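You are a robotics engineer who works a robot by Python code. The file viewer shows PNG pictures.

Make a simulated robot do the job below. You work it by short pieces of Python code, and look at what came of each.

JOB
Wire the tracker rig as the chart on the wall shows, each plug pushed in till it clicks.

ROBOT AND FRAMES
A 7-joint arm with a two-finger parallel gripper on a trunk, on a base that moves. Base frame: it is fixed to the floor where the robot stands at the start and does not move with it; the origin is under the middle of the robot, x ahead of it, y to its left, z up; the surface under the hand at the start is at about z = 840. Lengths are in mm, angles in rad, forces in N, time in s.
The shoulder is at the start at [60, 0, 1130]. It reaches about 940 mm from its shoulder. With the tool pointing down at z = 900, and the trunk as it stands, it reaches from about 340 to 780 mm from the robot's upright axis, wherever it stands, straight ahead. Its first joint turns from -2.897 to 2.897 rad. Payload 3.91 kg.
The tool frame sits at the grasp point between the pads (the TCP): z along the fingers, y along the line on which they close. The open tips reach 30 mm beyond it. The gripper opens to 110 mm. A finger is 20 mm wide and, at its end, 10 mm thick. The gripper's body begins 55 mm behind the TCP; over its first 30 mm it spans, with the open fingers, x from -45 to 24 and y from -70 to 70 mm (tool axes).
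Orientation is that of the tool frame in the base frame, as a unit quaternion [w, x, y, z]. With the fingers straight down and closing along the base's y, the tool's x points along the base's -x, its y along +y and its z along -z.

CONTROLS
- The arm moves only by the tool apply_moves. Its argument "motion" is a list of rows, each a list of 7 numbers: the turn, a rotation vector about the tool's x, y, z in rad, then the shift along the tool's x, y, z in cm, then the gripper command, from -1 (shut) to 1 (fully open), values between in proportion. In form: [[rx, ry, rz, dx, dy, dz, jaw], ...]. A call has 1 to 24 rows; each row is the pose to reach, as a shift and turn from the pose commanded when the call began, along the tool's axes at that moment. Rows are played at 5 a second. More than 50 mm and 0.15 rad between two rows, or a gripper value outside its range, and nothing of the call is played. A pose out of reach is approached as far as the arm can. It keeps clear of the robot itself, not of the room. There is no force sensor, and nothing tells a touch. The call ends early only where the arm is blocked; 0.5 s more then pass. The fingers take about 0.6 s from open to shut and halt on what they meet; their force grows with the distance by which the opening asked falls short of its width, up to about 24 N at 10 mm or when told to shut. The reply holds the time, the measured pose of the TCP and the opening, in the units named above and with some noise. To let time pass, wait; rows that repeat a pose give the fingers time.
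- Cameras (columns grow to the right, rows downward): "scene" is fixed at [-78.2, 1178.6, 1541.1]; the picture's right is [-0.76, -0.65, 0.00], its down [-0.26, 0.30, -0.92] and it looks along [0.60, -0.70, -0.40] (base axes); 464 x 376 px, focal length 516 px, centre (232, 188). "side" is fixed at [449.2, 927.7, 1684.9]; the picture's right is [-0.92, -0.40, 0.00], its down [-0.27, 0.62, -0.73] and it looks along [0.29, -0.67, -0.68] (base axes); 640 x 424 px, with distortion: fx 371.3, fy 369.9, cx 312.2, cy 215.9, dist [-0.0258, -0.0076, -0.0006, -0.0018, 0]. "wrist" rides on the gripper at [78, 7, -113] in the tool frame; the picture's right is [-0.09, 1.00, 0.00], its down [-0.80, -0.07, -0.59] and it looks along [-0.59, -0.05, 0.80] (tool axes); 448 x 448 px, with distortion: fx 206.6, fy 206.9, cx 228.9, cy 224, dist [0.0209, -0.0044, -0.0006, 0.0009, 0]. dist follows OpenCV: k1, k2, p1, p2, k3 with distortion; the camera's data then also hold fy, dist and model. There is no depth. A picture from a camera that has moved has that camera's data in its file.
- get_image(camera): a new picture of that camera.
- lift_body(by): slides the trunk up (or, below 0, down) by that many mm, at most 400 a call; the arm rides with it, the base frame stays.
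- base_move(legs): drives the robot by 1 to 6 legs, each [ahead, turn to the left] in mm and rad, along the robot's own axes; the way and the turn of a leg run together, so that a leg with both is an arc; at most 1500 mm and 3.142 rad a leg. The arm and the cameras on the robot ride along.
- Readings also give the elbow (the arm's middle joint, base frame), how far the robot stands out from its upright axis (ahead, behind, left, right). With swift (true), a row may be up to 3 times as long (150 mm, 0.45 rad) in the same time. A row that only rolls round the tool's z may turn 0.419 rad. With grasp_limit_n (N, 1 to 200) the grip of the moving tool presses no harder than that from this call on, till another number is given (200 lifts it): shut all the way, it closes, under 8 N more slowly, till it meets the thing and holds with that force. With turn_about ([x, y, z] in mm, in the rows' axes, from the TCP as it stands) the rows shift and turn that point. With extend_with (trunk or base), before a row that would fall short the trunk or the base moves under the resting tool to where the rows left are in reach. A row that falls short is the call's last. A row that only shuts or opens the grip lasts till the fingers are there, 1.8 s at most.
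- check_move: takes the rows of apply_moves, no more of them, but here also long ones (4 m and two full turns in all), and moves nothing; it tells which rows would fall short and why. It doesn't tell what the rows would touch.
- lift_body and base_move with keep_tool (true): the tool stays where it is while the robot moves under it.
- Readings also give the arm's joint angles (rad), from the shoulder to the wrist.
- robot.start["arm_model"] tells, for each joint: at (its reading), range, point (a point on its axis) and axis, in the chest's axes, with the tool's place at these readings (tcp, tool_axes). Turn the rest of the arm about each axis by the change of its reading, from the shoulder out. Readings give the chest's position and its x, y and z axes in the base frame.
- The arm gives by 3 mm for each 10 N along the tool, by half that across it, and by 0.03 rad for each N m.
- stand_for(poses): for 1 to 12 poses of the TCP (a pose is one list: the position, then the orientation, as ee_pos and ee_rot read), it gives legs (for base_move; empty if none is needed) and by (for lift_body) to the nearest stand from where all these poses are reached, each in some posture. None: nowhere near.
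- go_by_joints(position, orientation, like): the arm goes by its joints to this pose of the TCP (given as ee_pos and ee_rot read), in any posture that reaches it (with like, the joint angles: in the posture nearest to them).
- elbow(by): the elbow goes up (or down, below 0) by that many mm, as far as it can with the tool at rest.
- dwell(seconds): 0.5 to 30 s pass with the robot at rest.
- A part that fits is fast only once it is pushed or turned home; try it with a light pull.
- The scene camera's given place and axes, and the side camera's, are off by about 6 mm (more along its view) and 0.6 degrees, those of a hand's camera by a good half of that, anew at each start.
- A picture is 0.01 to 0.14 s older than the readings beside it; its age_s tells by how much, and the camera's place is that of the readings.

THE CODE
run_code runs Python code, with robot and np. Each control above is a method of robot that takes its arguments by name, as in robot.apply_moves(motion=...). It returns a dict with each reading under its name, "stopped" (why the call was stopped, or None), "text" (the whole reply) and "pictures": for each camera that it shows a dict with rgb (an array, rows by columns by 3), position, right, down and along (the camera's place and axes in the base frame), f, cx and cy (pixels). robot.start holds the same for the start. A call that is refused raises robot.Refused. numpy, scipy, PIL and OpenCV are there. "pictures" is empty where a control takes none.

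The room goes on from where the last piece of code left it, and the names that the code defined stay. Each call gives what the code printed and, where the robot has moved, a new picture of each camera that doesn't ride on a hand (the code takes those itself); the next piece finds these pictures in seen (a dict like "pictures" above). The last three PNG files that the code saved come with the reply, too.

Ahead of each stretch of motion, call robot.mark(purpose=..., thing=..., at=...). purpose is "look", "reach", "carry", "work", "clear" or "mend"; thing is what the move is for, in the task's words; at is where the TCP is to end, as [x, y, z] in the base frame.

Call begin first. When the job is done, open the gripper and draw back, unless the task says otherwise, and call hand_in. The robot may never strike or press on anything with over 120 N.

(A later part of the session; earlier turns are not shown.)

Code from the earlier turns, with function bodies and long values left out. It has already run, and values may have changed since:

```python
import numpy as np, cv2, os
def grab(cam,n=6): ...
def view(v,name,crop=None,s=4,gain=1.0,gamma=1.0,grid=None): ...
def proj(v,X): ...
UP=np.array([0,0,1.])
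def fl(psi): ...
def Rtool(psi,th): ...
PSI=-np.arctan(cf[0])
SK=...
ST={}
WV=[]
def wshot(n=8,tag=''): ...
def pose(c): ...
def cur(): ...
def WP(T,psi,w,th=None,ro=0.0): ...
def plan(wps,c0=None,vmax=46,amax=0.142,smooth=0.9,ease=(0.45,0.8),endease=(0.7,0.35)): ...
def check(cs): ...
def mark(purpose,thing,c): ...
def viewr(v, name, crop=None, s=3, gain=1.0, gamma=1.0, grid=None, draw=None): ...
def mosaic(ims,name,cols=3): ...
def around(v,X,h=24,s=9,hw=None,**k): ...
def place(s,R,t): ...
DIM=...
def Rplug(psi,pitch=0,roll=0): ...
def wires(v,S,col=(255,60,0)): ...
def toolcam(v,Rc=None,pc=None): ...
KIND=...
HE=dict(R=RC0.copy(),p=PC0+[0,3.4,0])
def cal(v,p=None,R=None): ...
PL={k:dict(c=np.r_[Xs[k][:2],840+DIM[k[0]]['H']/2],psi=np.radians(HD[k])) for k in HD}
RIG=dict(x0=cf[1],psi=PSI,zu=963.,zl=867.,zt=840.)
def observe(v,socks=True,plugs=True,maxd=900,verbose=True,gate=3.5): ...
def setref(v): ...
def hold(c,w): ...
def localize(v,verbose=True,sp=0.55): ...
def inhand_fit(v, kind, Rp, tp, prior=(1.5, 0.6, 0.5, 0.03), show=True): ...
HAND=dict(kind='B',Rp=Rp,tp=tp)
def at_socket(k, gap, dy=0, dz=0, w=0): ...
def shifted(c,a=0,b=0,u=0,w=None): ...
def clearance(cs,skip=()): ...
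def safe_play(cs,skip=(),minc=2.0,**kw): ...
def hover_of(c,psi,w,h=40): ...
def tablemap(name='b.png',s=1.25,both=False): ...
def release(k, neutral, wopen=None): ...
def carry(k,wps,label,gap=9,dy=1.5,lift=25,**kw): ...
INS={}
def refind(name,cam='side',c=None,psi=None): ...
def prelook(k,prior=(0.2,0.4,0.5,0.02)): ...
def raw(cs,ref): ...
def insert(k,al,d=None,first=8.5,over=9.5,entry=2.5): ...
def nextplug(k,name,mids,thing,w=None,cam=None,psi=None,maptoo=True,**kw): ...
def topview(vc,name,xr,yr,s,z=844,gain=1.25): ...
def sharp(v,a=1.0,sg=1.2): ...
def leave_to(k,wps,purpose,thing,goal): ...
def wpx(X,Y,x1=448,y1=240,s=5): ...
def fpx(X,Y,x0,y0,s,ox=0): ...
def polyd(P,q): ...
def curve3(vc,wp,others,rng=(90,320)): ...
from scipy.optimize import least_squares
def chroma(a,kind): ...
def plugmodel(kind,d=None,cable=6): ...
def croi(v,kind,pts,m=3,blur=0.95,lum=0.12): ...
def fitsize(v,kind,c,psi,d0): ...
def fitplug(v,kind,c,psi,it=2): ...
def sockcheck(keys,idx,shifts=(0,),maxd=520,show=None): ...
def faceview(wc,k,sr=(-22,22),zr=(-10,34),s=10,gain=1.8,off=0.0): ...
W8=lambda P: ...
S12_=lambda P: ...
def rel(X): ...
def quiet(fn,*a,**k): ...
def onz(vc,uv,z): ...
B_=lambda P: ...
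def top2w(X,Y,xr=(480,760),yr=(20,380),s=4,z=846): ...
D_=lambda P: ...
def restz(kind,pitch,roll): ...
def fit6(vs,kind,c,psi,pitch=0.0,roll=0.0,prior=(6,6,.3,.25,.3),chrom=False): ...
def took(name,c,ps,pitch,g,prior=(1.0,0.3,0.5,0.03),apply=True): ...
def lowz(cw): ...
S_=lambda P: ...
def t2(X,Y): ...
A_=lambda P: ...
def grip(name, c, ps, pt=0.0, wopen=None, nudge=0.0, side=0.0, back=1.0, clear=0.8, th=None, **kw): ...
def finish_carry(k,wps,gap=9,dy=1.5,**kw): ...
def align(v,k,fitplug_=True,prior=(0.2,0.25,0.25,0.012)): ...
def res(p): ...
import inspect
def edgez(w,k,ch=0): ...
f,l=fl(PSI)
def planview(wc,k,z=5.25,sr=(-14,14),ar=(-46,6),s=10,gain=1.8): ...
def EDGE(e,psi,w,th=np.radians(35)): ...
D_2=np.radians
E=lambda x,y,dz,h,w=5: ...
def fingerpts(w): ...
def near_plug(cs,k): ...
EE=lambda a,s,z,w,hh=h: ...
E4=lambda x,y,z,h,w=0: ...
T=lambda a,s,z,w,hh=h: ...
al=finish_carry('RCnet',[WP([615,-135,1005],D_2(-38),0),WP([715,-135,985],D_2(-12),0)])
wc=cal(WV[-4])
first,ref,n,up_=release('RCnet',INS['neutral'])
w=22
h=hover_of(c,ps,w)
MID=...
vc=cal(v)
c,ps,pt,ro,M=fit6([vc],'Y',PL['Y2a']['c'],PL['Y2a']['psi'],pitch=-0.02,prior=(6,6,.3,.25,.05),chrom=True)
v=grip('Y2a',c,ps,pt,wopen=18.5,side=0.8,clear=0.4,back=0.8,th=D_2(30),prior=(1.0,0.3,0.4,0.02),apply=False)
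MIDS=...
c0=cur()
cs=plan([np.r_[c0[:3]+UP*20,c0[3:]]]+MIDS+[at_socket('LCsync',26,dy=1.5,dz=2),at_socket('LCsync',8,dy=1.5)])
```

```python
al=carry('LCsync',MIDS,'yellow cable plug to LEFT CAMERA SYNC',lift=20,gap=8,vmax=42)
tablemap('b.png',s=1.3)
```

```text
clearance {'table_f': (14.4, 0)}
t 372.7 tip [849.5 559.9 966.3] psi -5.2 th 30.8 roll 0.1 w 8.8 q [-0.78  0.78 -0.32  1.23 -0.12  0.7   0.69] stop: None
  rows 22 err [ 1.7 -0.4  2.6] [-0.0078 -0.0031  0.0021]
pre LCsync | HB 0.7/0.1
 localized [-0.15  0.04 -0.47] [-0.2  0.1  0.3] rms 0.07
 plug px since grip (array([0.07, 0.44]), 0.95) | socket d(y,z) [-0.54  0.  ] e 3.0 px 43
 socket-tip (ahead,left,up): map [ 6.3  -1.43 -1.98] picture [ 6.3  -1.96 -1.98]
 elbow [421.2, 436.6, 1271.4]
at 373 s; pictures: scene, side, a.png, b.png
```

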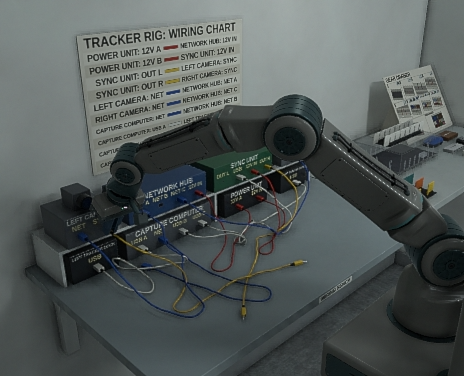

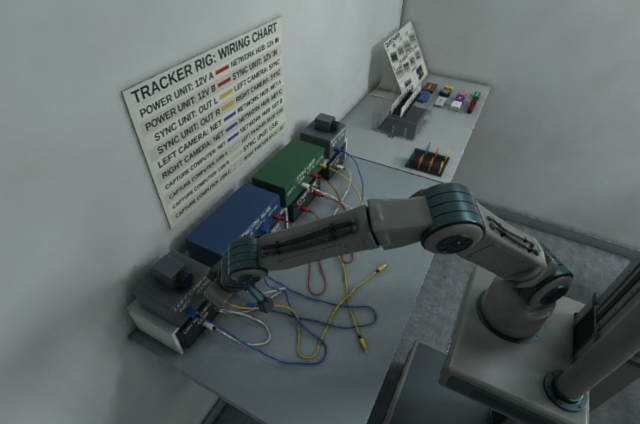

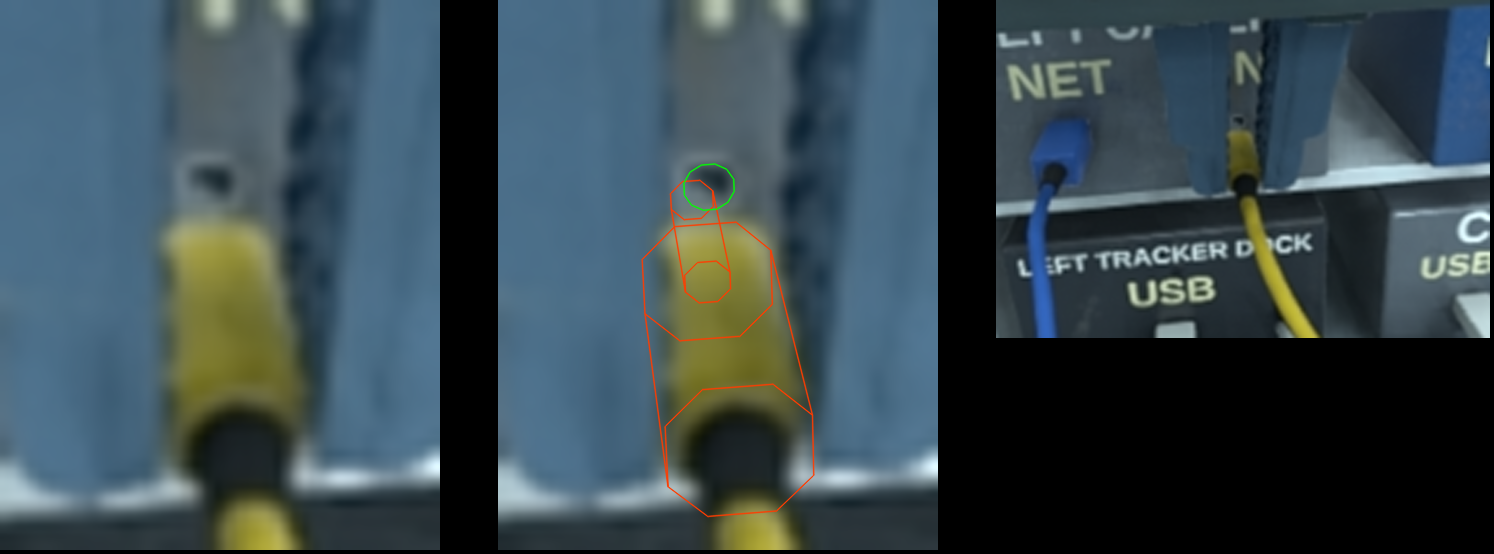

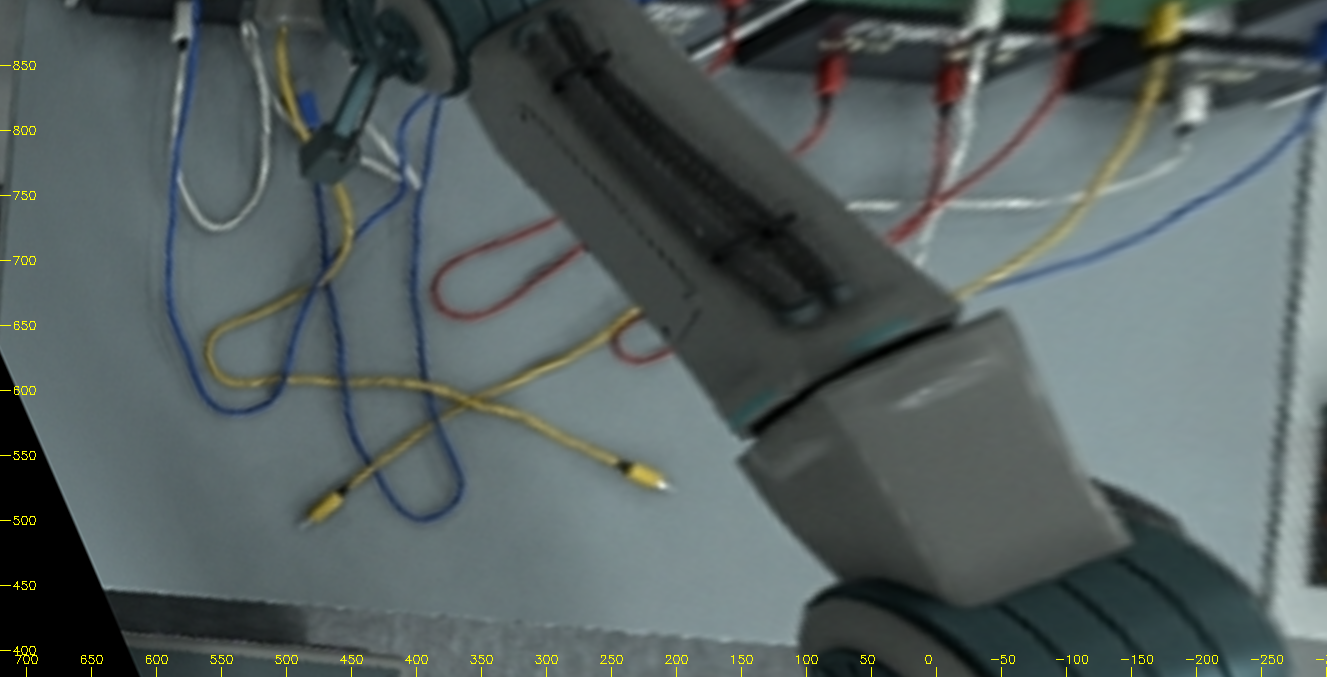

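```python
def closein(k,al,d,to=3.0):
    setref(al['v']); c0=cur(); p,R=pose(c0); tgt=at_socket(k,0); dr=tgt[3:6]-c0[3:6]; dr[0]=(dr[0]+np.pi)%(2*np.pi)-np.pi
    tipt=HAND['tp']+HAND['Rp']@[DIM[KIND[k]]['L']/2+DIM[KIND[k]]['tl'],0,0]; c1=c0.copy(); c1[3:6]+=dr; p1,R1=pose(c1); c1[:3]+=(p+R@tipt)-(p1+R1@tipt)
    raw([shifted(c1,(d[0]-to)*0.6,d[1],d[2]),shifted(c1,d[0]-to,d[1],d[2])],(p,R)); return prelook(k)
al=closein('LCsync',al,(6.3,-1.8,-2.0))
```

```text
pre LCsync | HB 0.3/0.1
 localized [ 0.07  0.12 -0.15] [-0.2  0.   0. ] rms 0.03
 plug px since grip (array([-0.03,  0.3 ]), 1.09) | socket d(y,z) [ 0.1  -0.54] e 2.2 px 45
 socket-tip (ahead,left,up): map [ 3.74  0.06 -0.18] picture [ 3.74  0.16 -0.72]
 elbow [421.8, 436.6, 1274.5]
at 373 s; pictures: scene, side, a.png
```

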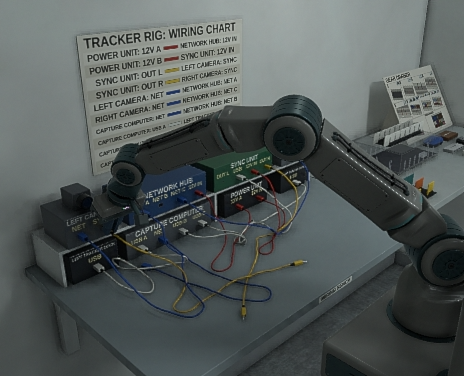

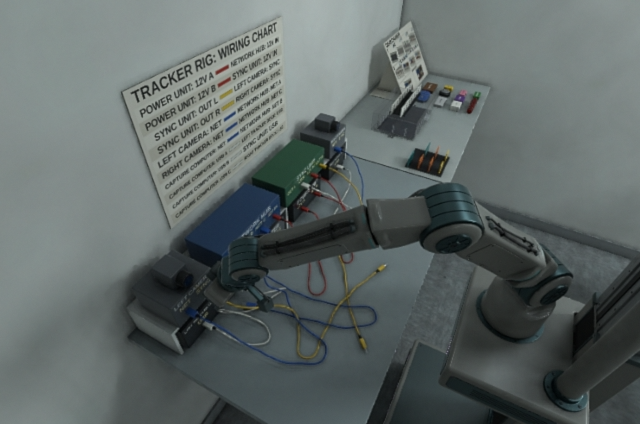

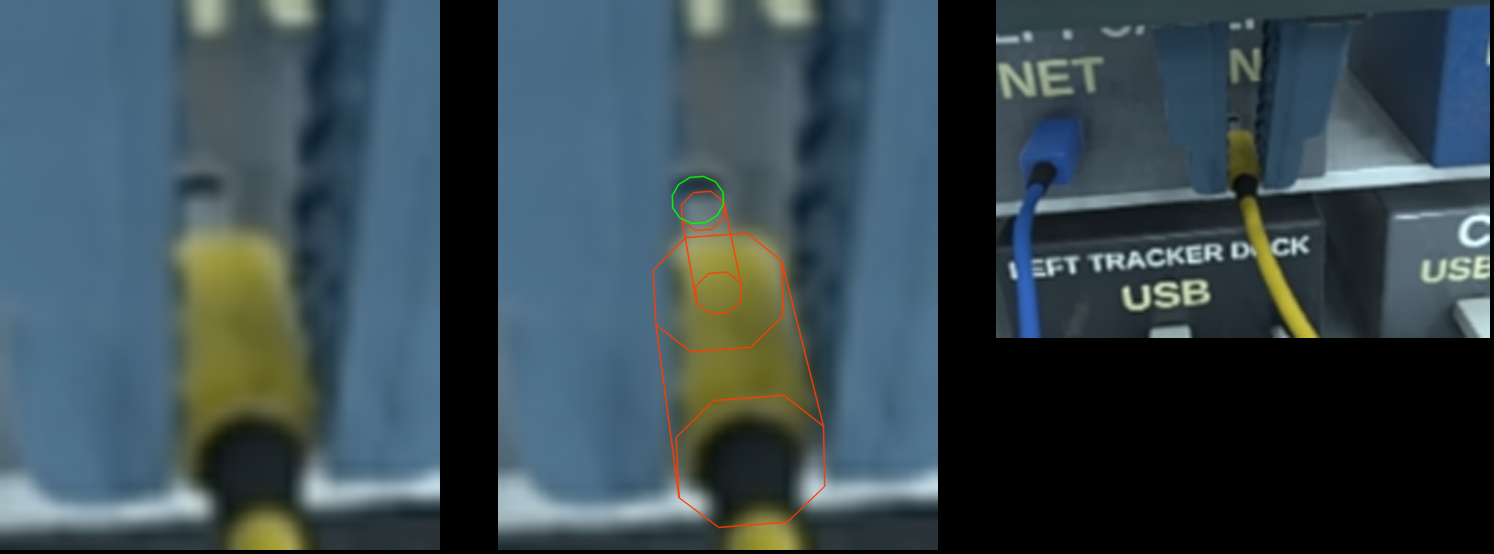

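```python
exec(inspect.getsource(insert).replace("for a in (max(d[0]-5,0),d[0]-2,","for a in (*([d[0]-5] if d[0]>5 else []),d[0]-2,"))
ok=insert('LCsync',al,d=(3.74,0.05,-0.3),first=7.5,over=8.0,entry=3.0)
for i in (-3,-2,-1): print(WV[i]['tag'],[float(x) for x in edgez(WV[i],'LCsync',0)])
gs=grab('side',4); gc=grab('scene',4)
mosaic([planview(cal(WV[-1]),'LCsync',z=4.95),view(gc,None,(110,215,290,330),5,2.0,0.9,10)],'b.png',2)
mosaic([viewr(WV[-1],None,(0,0,448,230),3,1.6,0.9)],'c.png',1)
```

```text
correction [ 3.74  0.05 -0.3 ]
 in cmd 7.5 depth 3.79 (of 14.5) lag 3.7 left 0.25 up 1.40 | read [-3.6  0.  -0.6] [-2.  1.  1.] plug px [-0.16  0.01] 0.16 w 8.8 
 home cmd 22.0 depth 9.61 (of 14.5) lag 12.4 left 0.27 up 1.35 | read [-11.8   0.4   1.3] [ -5. -19.  -4.] plug px [-0.01 -0.11] 0.2 w 8.8 
 pull cmd 7.7 depth 9.48 (of 14.5) lag -1.8 left 0.04 up 1.35 | read [ 1.6 -0.5  0.3] [5. 3. 3.] plug px [-0.18 -0.05] 0.17 w 8.8 
 CHECK IT
in LCsync [1.66, 14.72, -13.07]
home LCsync [4.19, 14.7, -10.51]
pull LCsync [3.87, 14.82, -10.96]
at 377 s; pictures: scene, side, a.png, b.png, c.png
```

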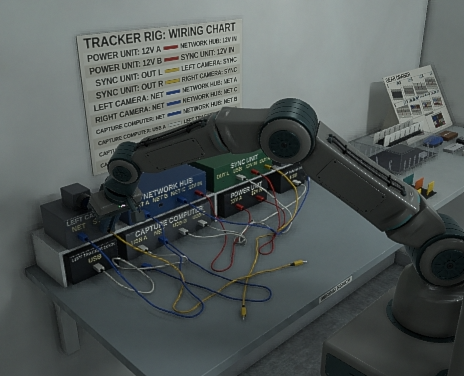

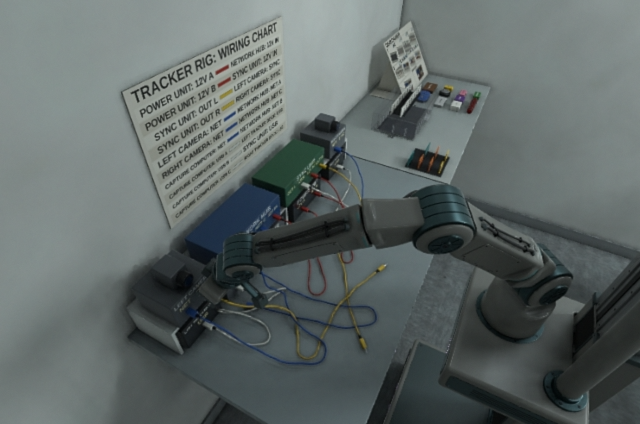

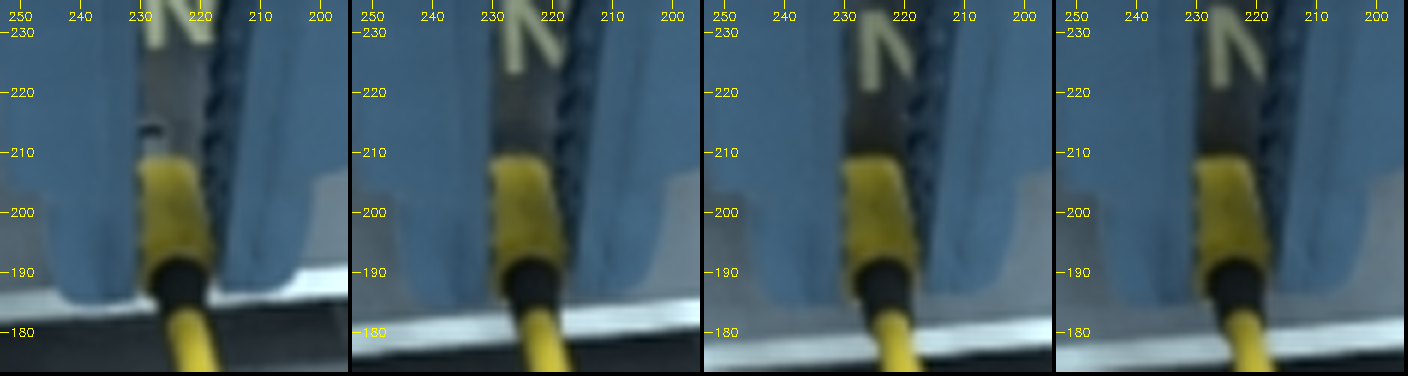

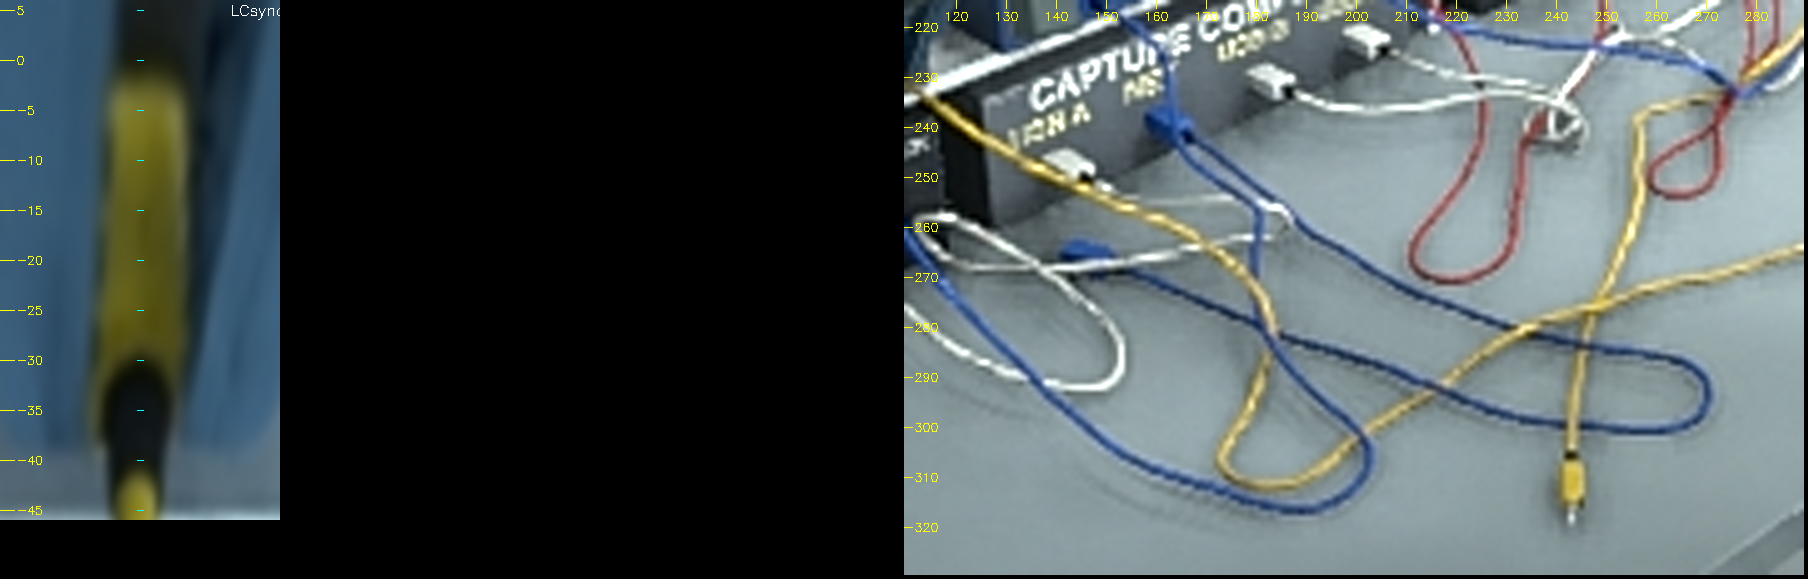

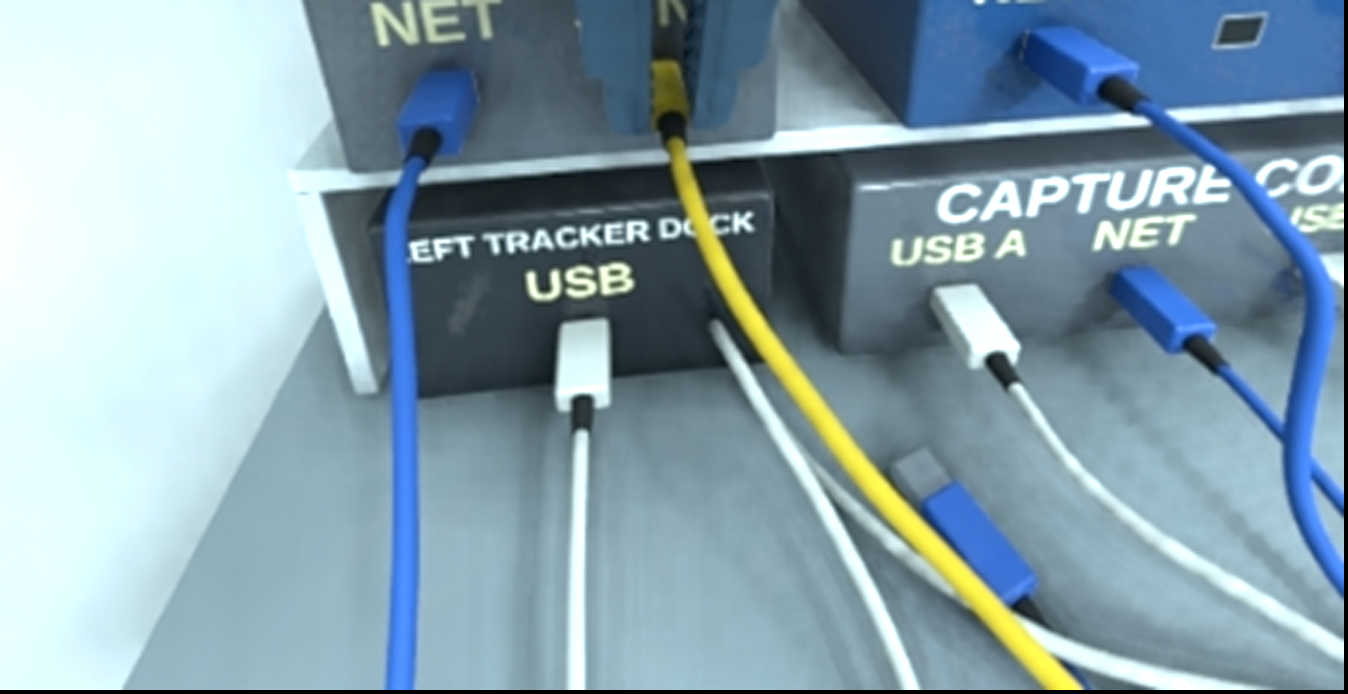

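```python
wc=cal(WV[-4]); c,ps,pt,ro,M=fit6([wc],'B',PL['B1b']['c'],PL['B1b']['psi']); PL['B1b']=dict(c=c,psi=ps)
a=topview(cal(sharp(WV[-4],.6)),None,(750,890),(410,570),5.5,z=844,gain=1.5)
b=topview(cal(sharp(WV[113],.6)),None,(750,890),(410,570),5.5,z=844,gain=1.5)
mosaic([a,b],'a.png',2)
mosaic([around(wc,c,40,8,gain=1.3,draw=wires(wc,M))],'b.png',1)
```

```text
[809.3 493.3 849.7] psi/pitch/roll [27.3  5.  28.3] e 22.6 [0.07 0.07 0.   0.01 0.01]
at 377 s; pictures: a.png, b.png
```

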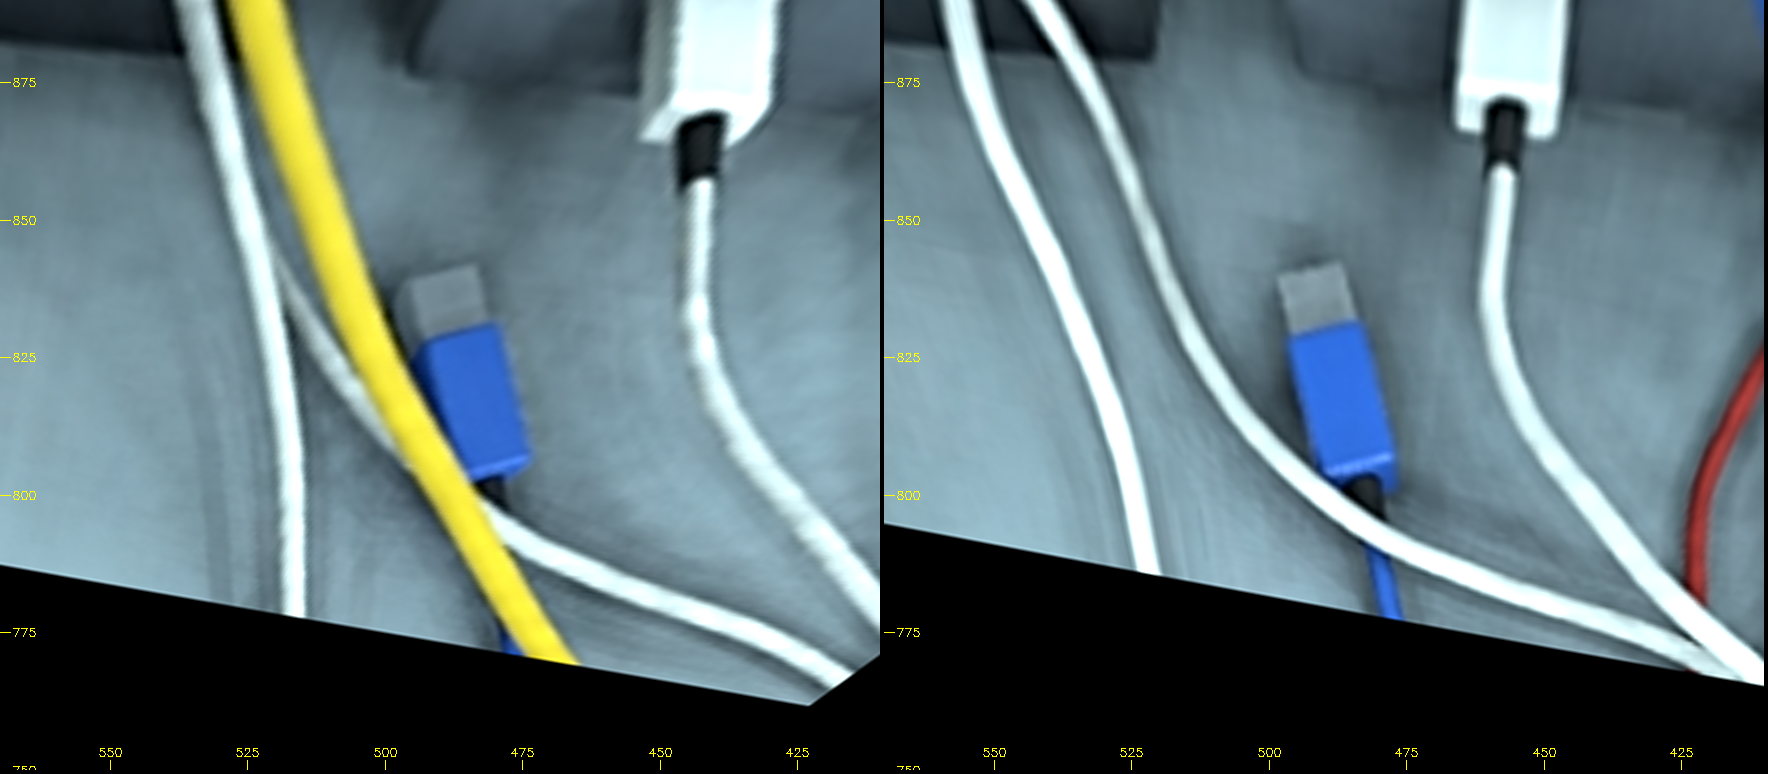

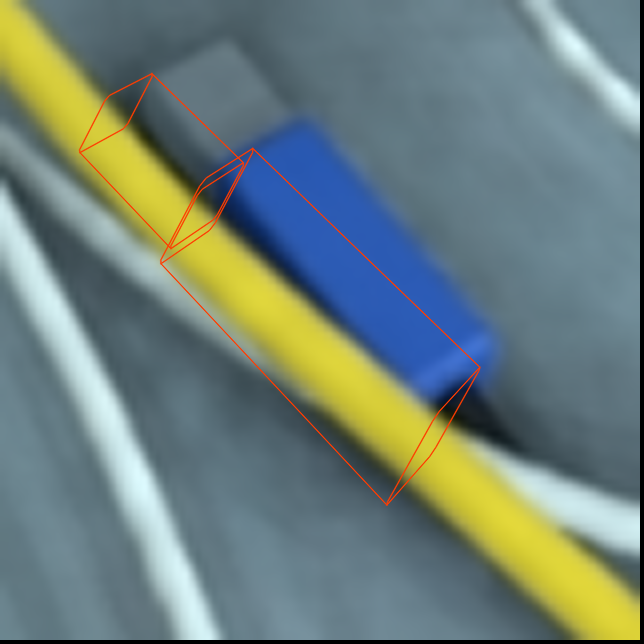

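```python
wc=cal(WV[113]); c,ps,pt,ro,M=fit6([wc],'B',np.array([811,486,846.4]),D_2(11),prior=(4,4,.1,.03,.03)); PL['B1b']=dict(c=c,psi=ps)
fp,lp=fl(ps); t35=D_2(35); w=20
hov=WP(np.r_[c[:2],RIG['zt']+6+34]+12*fp,ps,w,th=t35)
leave_to('LCsync',[WP([826,510,1000],D_2(2),w,th=D_2(32)),WP([812,488,965],D_2(9),w,th=t35),hov],'reach','blue cable plug for NETWORK HUB NET B',WP(c,ps,w,th=t35))
v=wshot(12,'hover B1b'); observe(v,plugs=False,maxd=330,verbose=False); localize(v); vc=cal(v)
c2,ps2,pt2,ro2,M=fit6([vc],'B',c,ps,prior=(3,3,.1,.03,.03))
mosaic([viewr(v,None,(130,90,320,260),4.5,1.5,0.9,draw=wires(vc,M)),topview(cal(sharp(v,.7)),None,(750,890),(410,570),5,z=846,gain=1.6)],'a.png',2)
```

```text
[811.5 486.9 847.5] psi/pitch/roll [12.8  4.2  1.9] e 34.5 [0.1  0.08 0.   0.01 0.01]
 clearance {'rig': (14.8, 0), 'HA': (13.5, 5), 'CA': (14.5, 5)} every row is in reach
t 377.4 tip [865.7 556.1 962.9] psi -4.6 th 31.0 roll -0.3 w 23.8 q [-0.75  0.82 -0.3   1.17 -0.12  0.72  0.66] stop: None
  rows 2 err [ 0.4 -1.1 -0.7] [ 0.0028  0.001  -0.0047]
t 379.1 tip [822.9 488.6 878.3] psi 12.7 th 34.9 roll -0.0 w 20.2 q [-0.55  0.7  -0.12  1.68 -0.15  0.17  0.32] stop: None
  rows 6 err [-0.3 -1.  -2.5] [-0.0006 -0.0018 -0.0006]
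[811.1 486.7 846.6] psi/pitch/roll [13.   0.3 -1.2] e 27.3 [0.11 0.1  0.01 0.01 0.01]
at 379 s; pictures: scene, side, a.png
```

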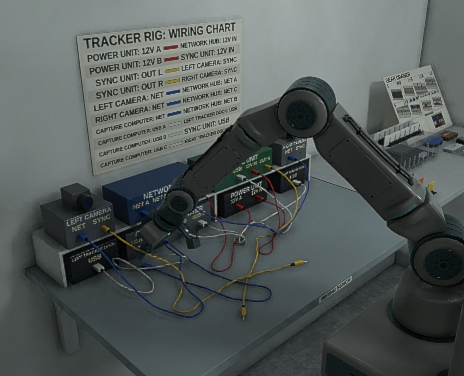

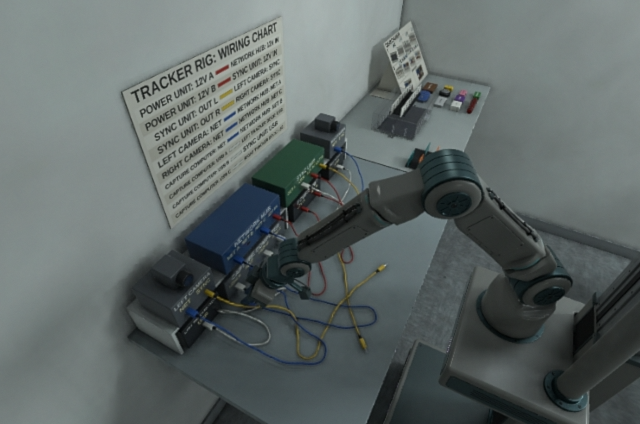

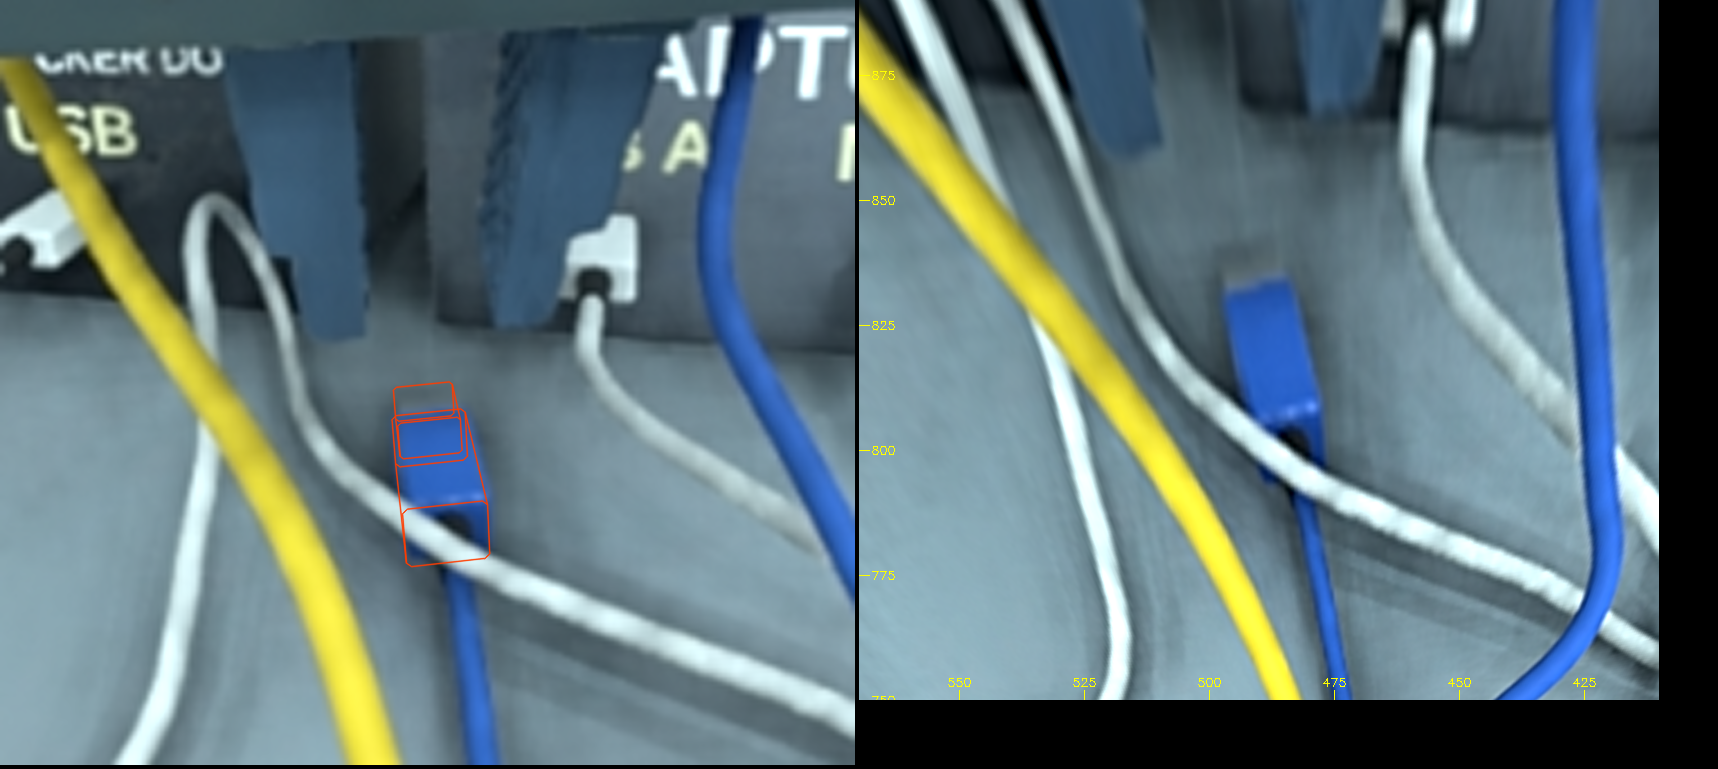

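```python
setref(WV[-1]); c=np.r_[c2[:2],846.4]; ps=ps2; fp,lp=fl(ps); th=D_2(31)
T=lambda a,s,z,w=19.5:WP(np.r_[c[:2],RIG['zt']+10*np.sin(th)+z]+a*fp+s*lp,ps,w,th=th)
cs=plan([T(19,-0.5,14),T(20,-0.5,0.3)],vmax=22,smooth=0.4,endease=(0.6,0.3))+[T(14,-0.5,0.3),T(5,-0.4,0.3),T(-1.5,-0.3,0.3)]
mark('reach',ST['thing'],cs[-1]); safe_play(cs); g=cs[-1]
v=wshot(10,'astride B1b'); v['obs']={}; localize(v,False); vc=cal(v)
mosaic([viewr(v,None,(150,120,300,250),6,1.5,0.9)],'a.png',2)
```

```text
clearance {'HA': (2.4, 1), 'CA': (2.5, 3), 'table_f': (0.3, 6)}
t 380.8 tip [811.  486.  848.7] psi 13.2 th 31.2 roll 0.0 w 20.2 q [-0.53  0.73 -0.09  1.69 -0.14  0.19  0.3 ] stop: None
  rows 7 err [ 1.3 -0.1  2.5] [0.0042 0.0031 0.0001]
at 381 s; pictures: scene, side, a.png
```

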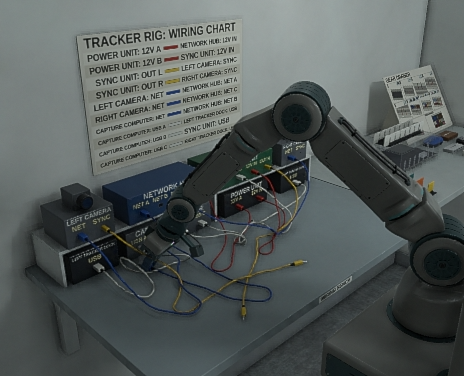

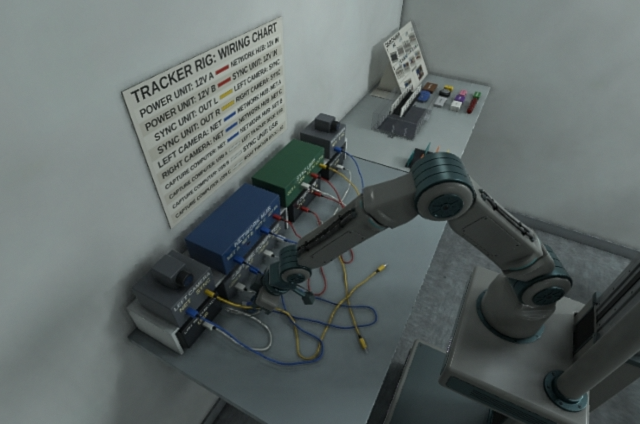

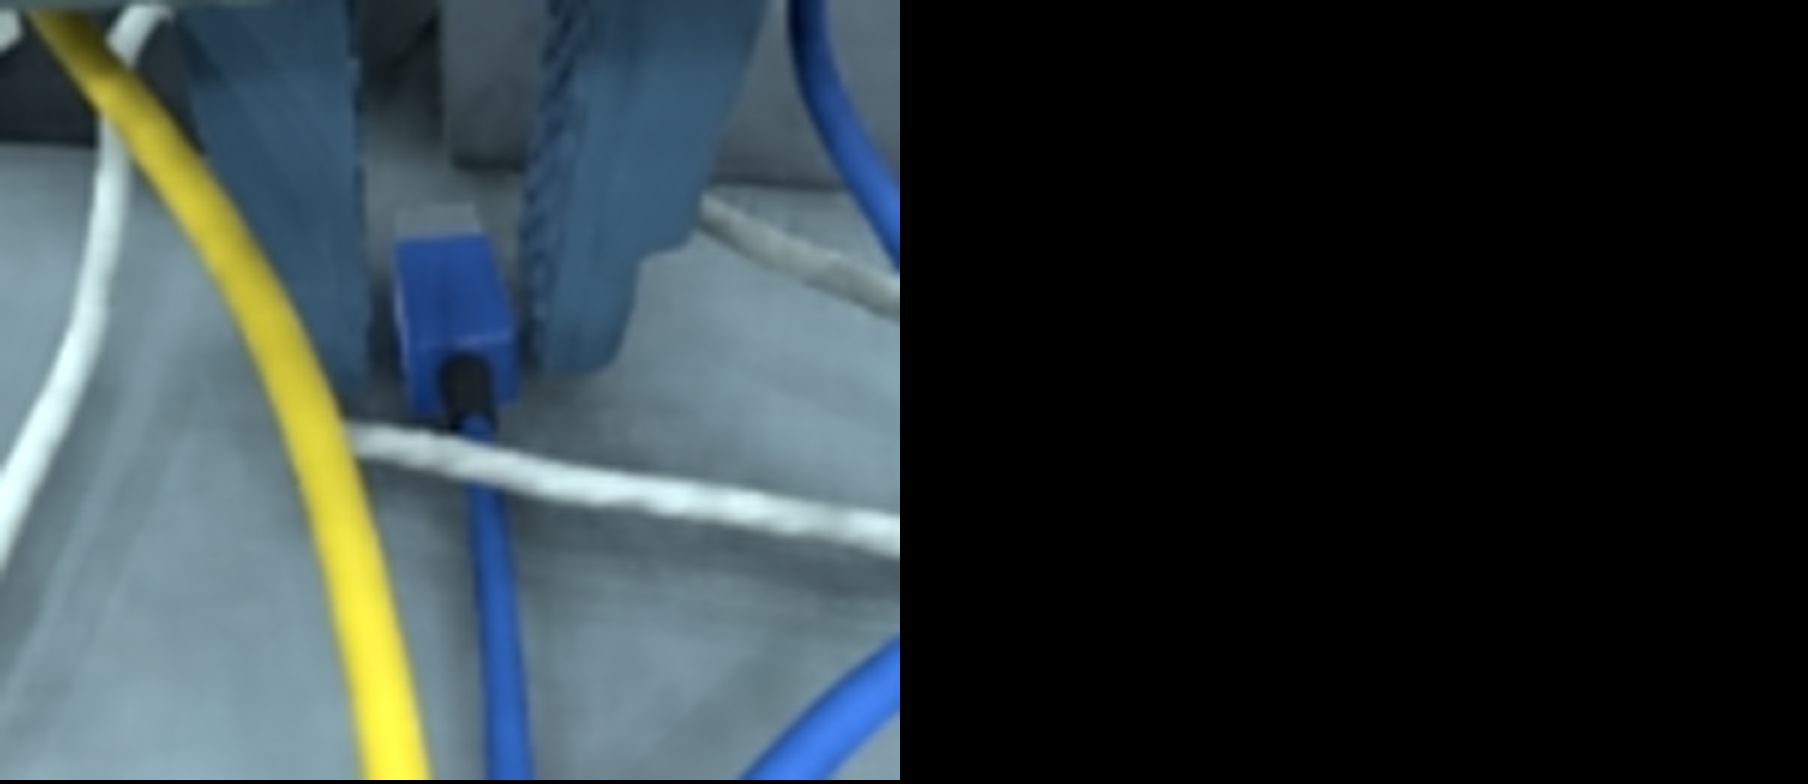

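```python
c0=ST['cmd'].copy(); g2=c0.copy(); g2[2]-=2.0; g2[:3]-=0.8*fp
raw([g2,hold(g2,0)],pose(c0)); print(np.round(cur()[:3],1),ST['w'])
gg=np.r_[cur()[:6],0]
v=took('B1b',c,ps,0.0,gg)
```

```text
[809.  485.8 848.8] 13.3
 tp [-0.58  0.   33.06] tilt to plug 31.4
 in hand d(along,across,up,pitch) [-0.708  0.338 -0.601  0.022] sd [0.524 0.111 0.331 0.011] e 11.1
at 382 s; pictures: scene, side, a.png
```

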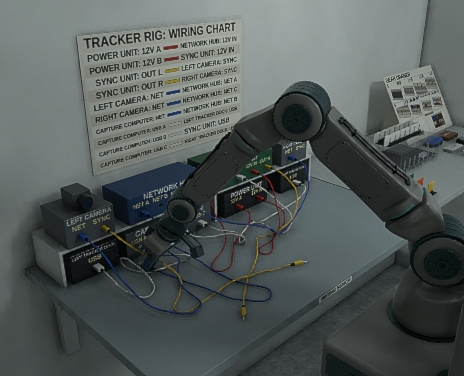

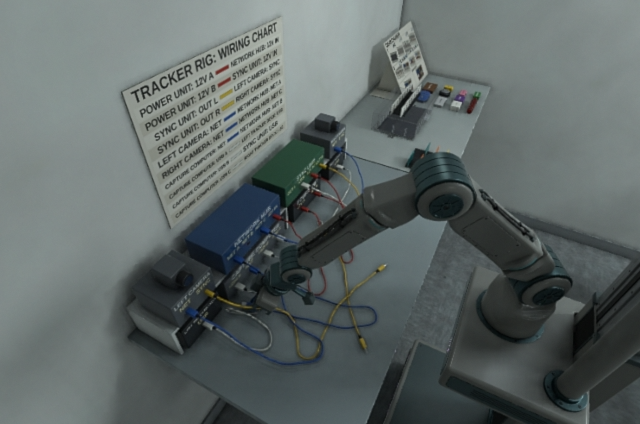

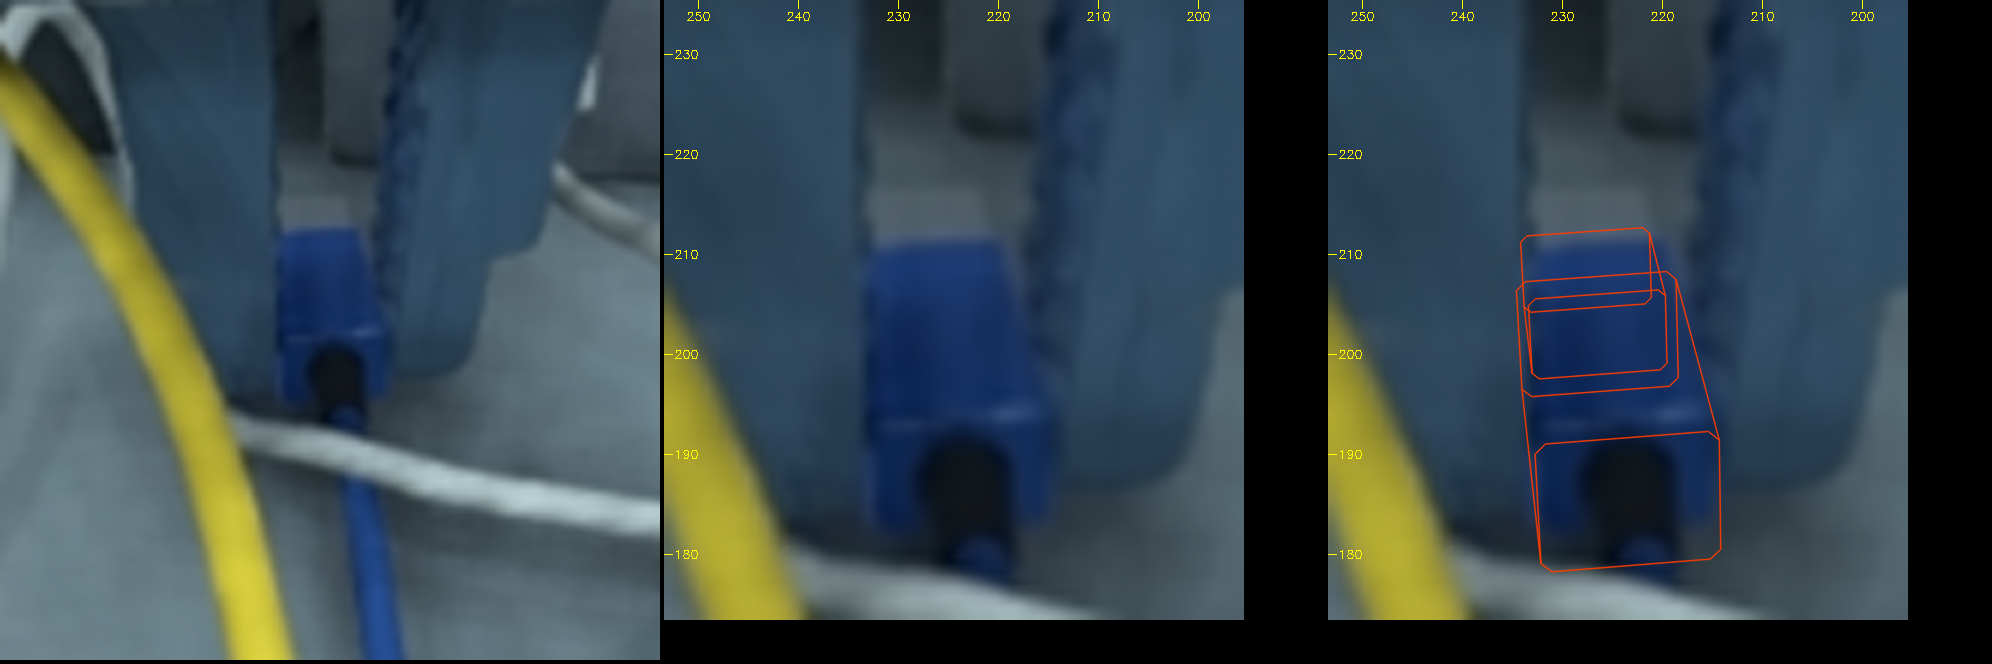

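```python
v=WV[-1]; tc=toolcam(v,HE['R'],HE['p'])
def marks(Rp,tp,kind='B'):
    d=DIM[kind]; L=d['L']/2; P_=np.array([[-L,0,d['H']/2],[L,0,d['H']/2],[L+d['tl'],0,d['th']/2],[-L,0,-d['H']/2]])
    return proj(tc,P_@Rp.T+tp)[:,1]
R0=Rtool(0,D_2(31.4)).T; t0=np.array([-0.58,0,33.06]); obs=np.array([193.9,211.2,216.2,181.6])
fun=lambda p:np.r_[(marks(R0@Rplug(0,p[2]),t0+R0@[p[0],0,p[1]])-obs)/[.4,.3,.4,.6],p[0]/1.2,(p[1]-1.0)/1.5,p[2]/0.1]
s=least_squares(fun,[0,1,0.05]); print(np.round(s.x,3),np.round(s.fun,2))
Rp=R0@Rplug(0,s.x[2]); tp=t0+R0@[s.x[0],0,s.x[1]]
R2,t2=inhand_fit(v,'B',Rp,tp,prior=(0.6,0.3,0.4,0.02)); print(tp,t2)
HAND.update(Rp=Rp,tp=tp)
mosaic([viewr(v,None,(196,174,254,236),10,1.8,0.9,10,draw=wires(tc,[place(s_,R_,t_) for s_ in plugmodel('B')])) for R_,t_ in((Rp,tp),(R2,t2))],'a.png',2)
print(np.round(at_socket('HB',9),2))
```

```text
[0.166 1.596 0.076] [ 0.05 -0.04 -0.08 -0.03  0.14  0.4   0.76]
 in hand d(along,across,up,pitch) [-0.758  0.26  -0.256  0.041] sd [0.426 0.112 0.282 0.01 ] e 10.2
[-1.55340995  0.         31.78478443] [-0.76161474  0.25990872 31.66750255]
[ 8.3261e+02  3.8441e+02  9.6418e+02 -8.0000e-02  4.7000e-01  0.0000e+00
  0.0000e+00]
at 382 s; pictures: a.png
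```

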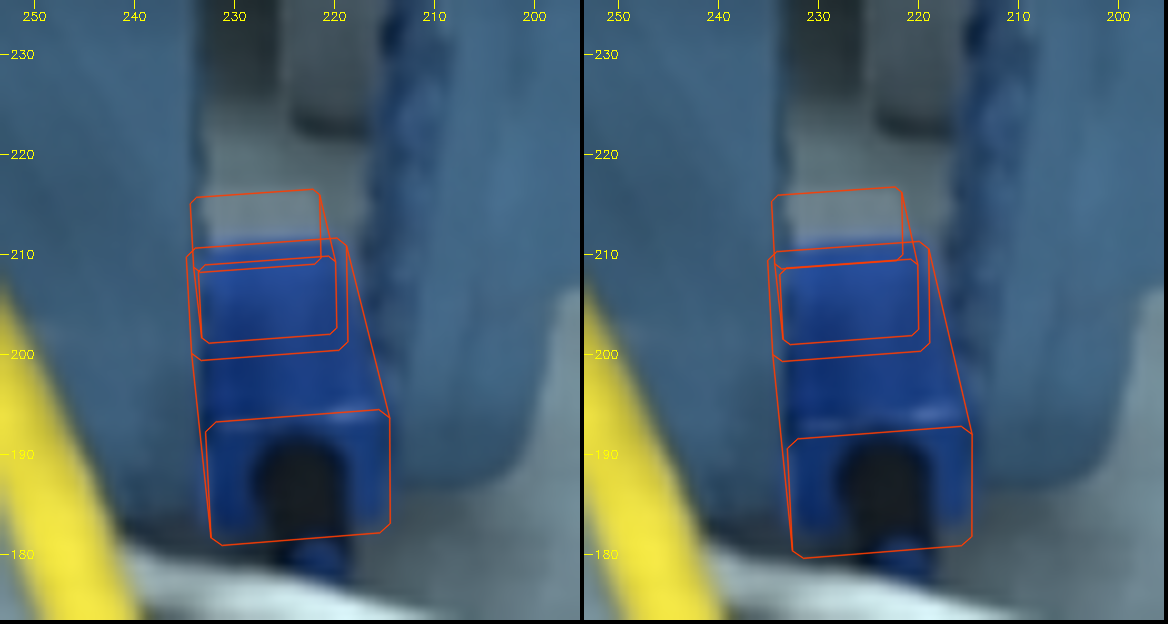

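```python
al=carry('HB',[WP([795,484,890],D_2(10),0,th=D_2(28)),WP([772,472,945],D_2(4),0,th=D_2(27)),WP([768,420,970],PSI,0,th=D_2(27))],'blue cable plug to NETWORK HUB NET B',lift=15,gap=10,vmax=34)
tablemap('b.png',s=1.3)
```

```text
clearance {'table_f': (13.2, 0)}
t 384.2 tip [833.4 385.8 963.5] psi -4.7 th 26.7 roll -0.1 w 13.3 q [-0.47  0.59 -0.2   1.55 -0.06  0.57  0.37] stop: None
  rows 9 err [ 1.6 -0.2 -0.7] [ 0.0005 -0.0056 -0.001 ]
pre HB | 
 plug px since grip (array([ 0.24, -0.67]), 0.58) | socket d(y,z) [-0.84  0.26] e 4.4 px 150
 socket-tip (ahead,left,up): map [ 8.85 -1.33  1.2 ] picture [ 8.85 -2.17  1.46]
 elbow [415.4, 342.7, 1329.4]
at 384 s; pictures: scene, side, a.png, b.png
```

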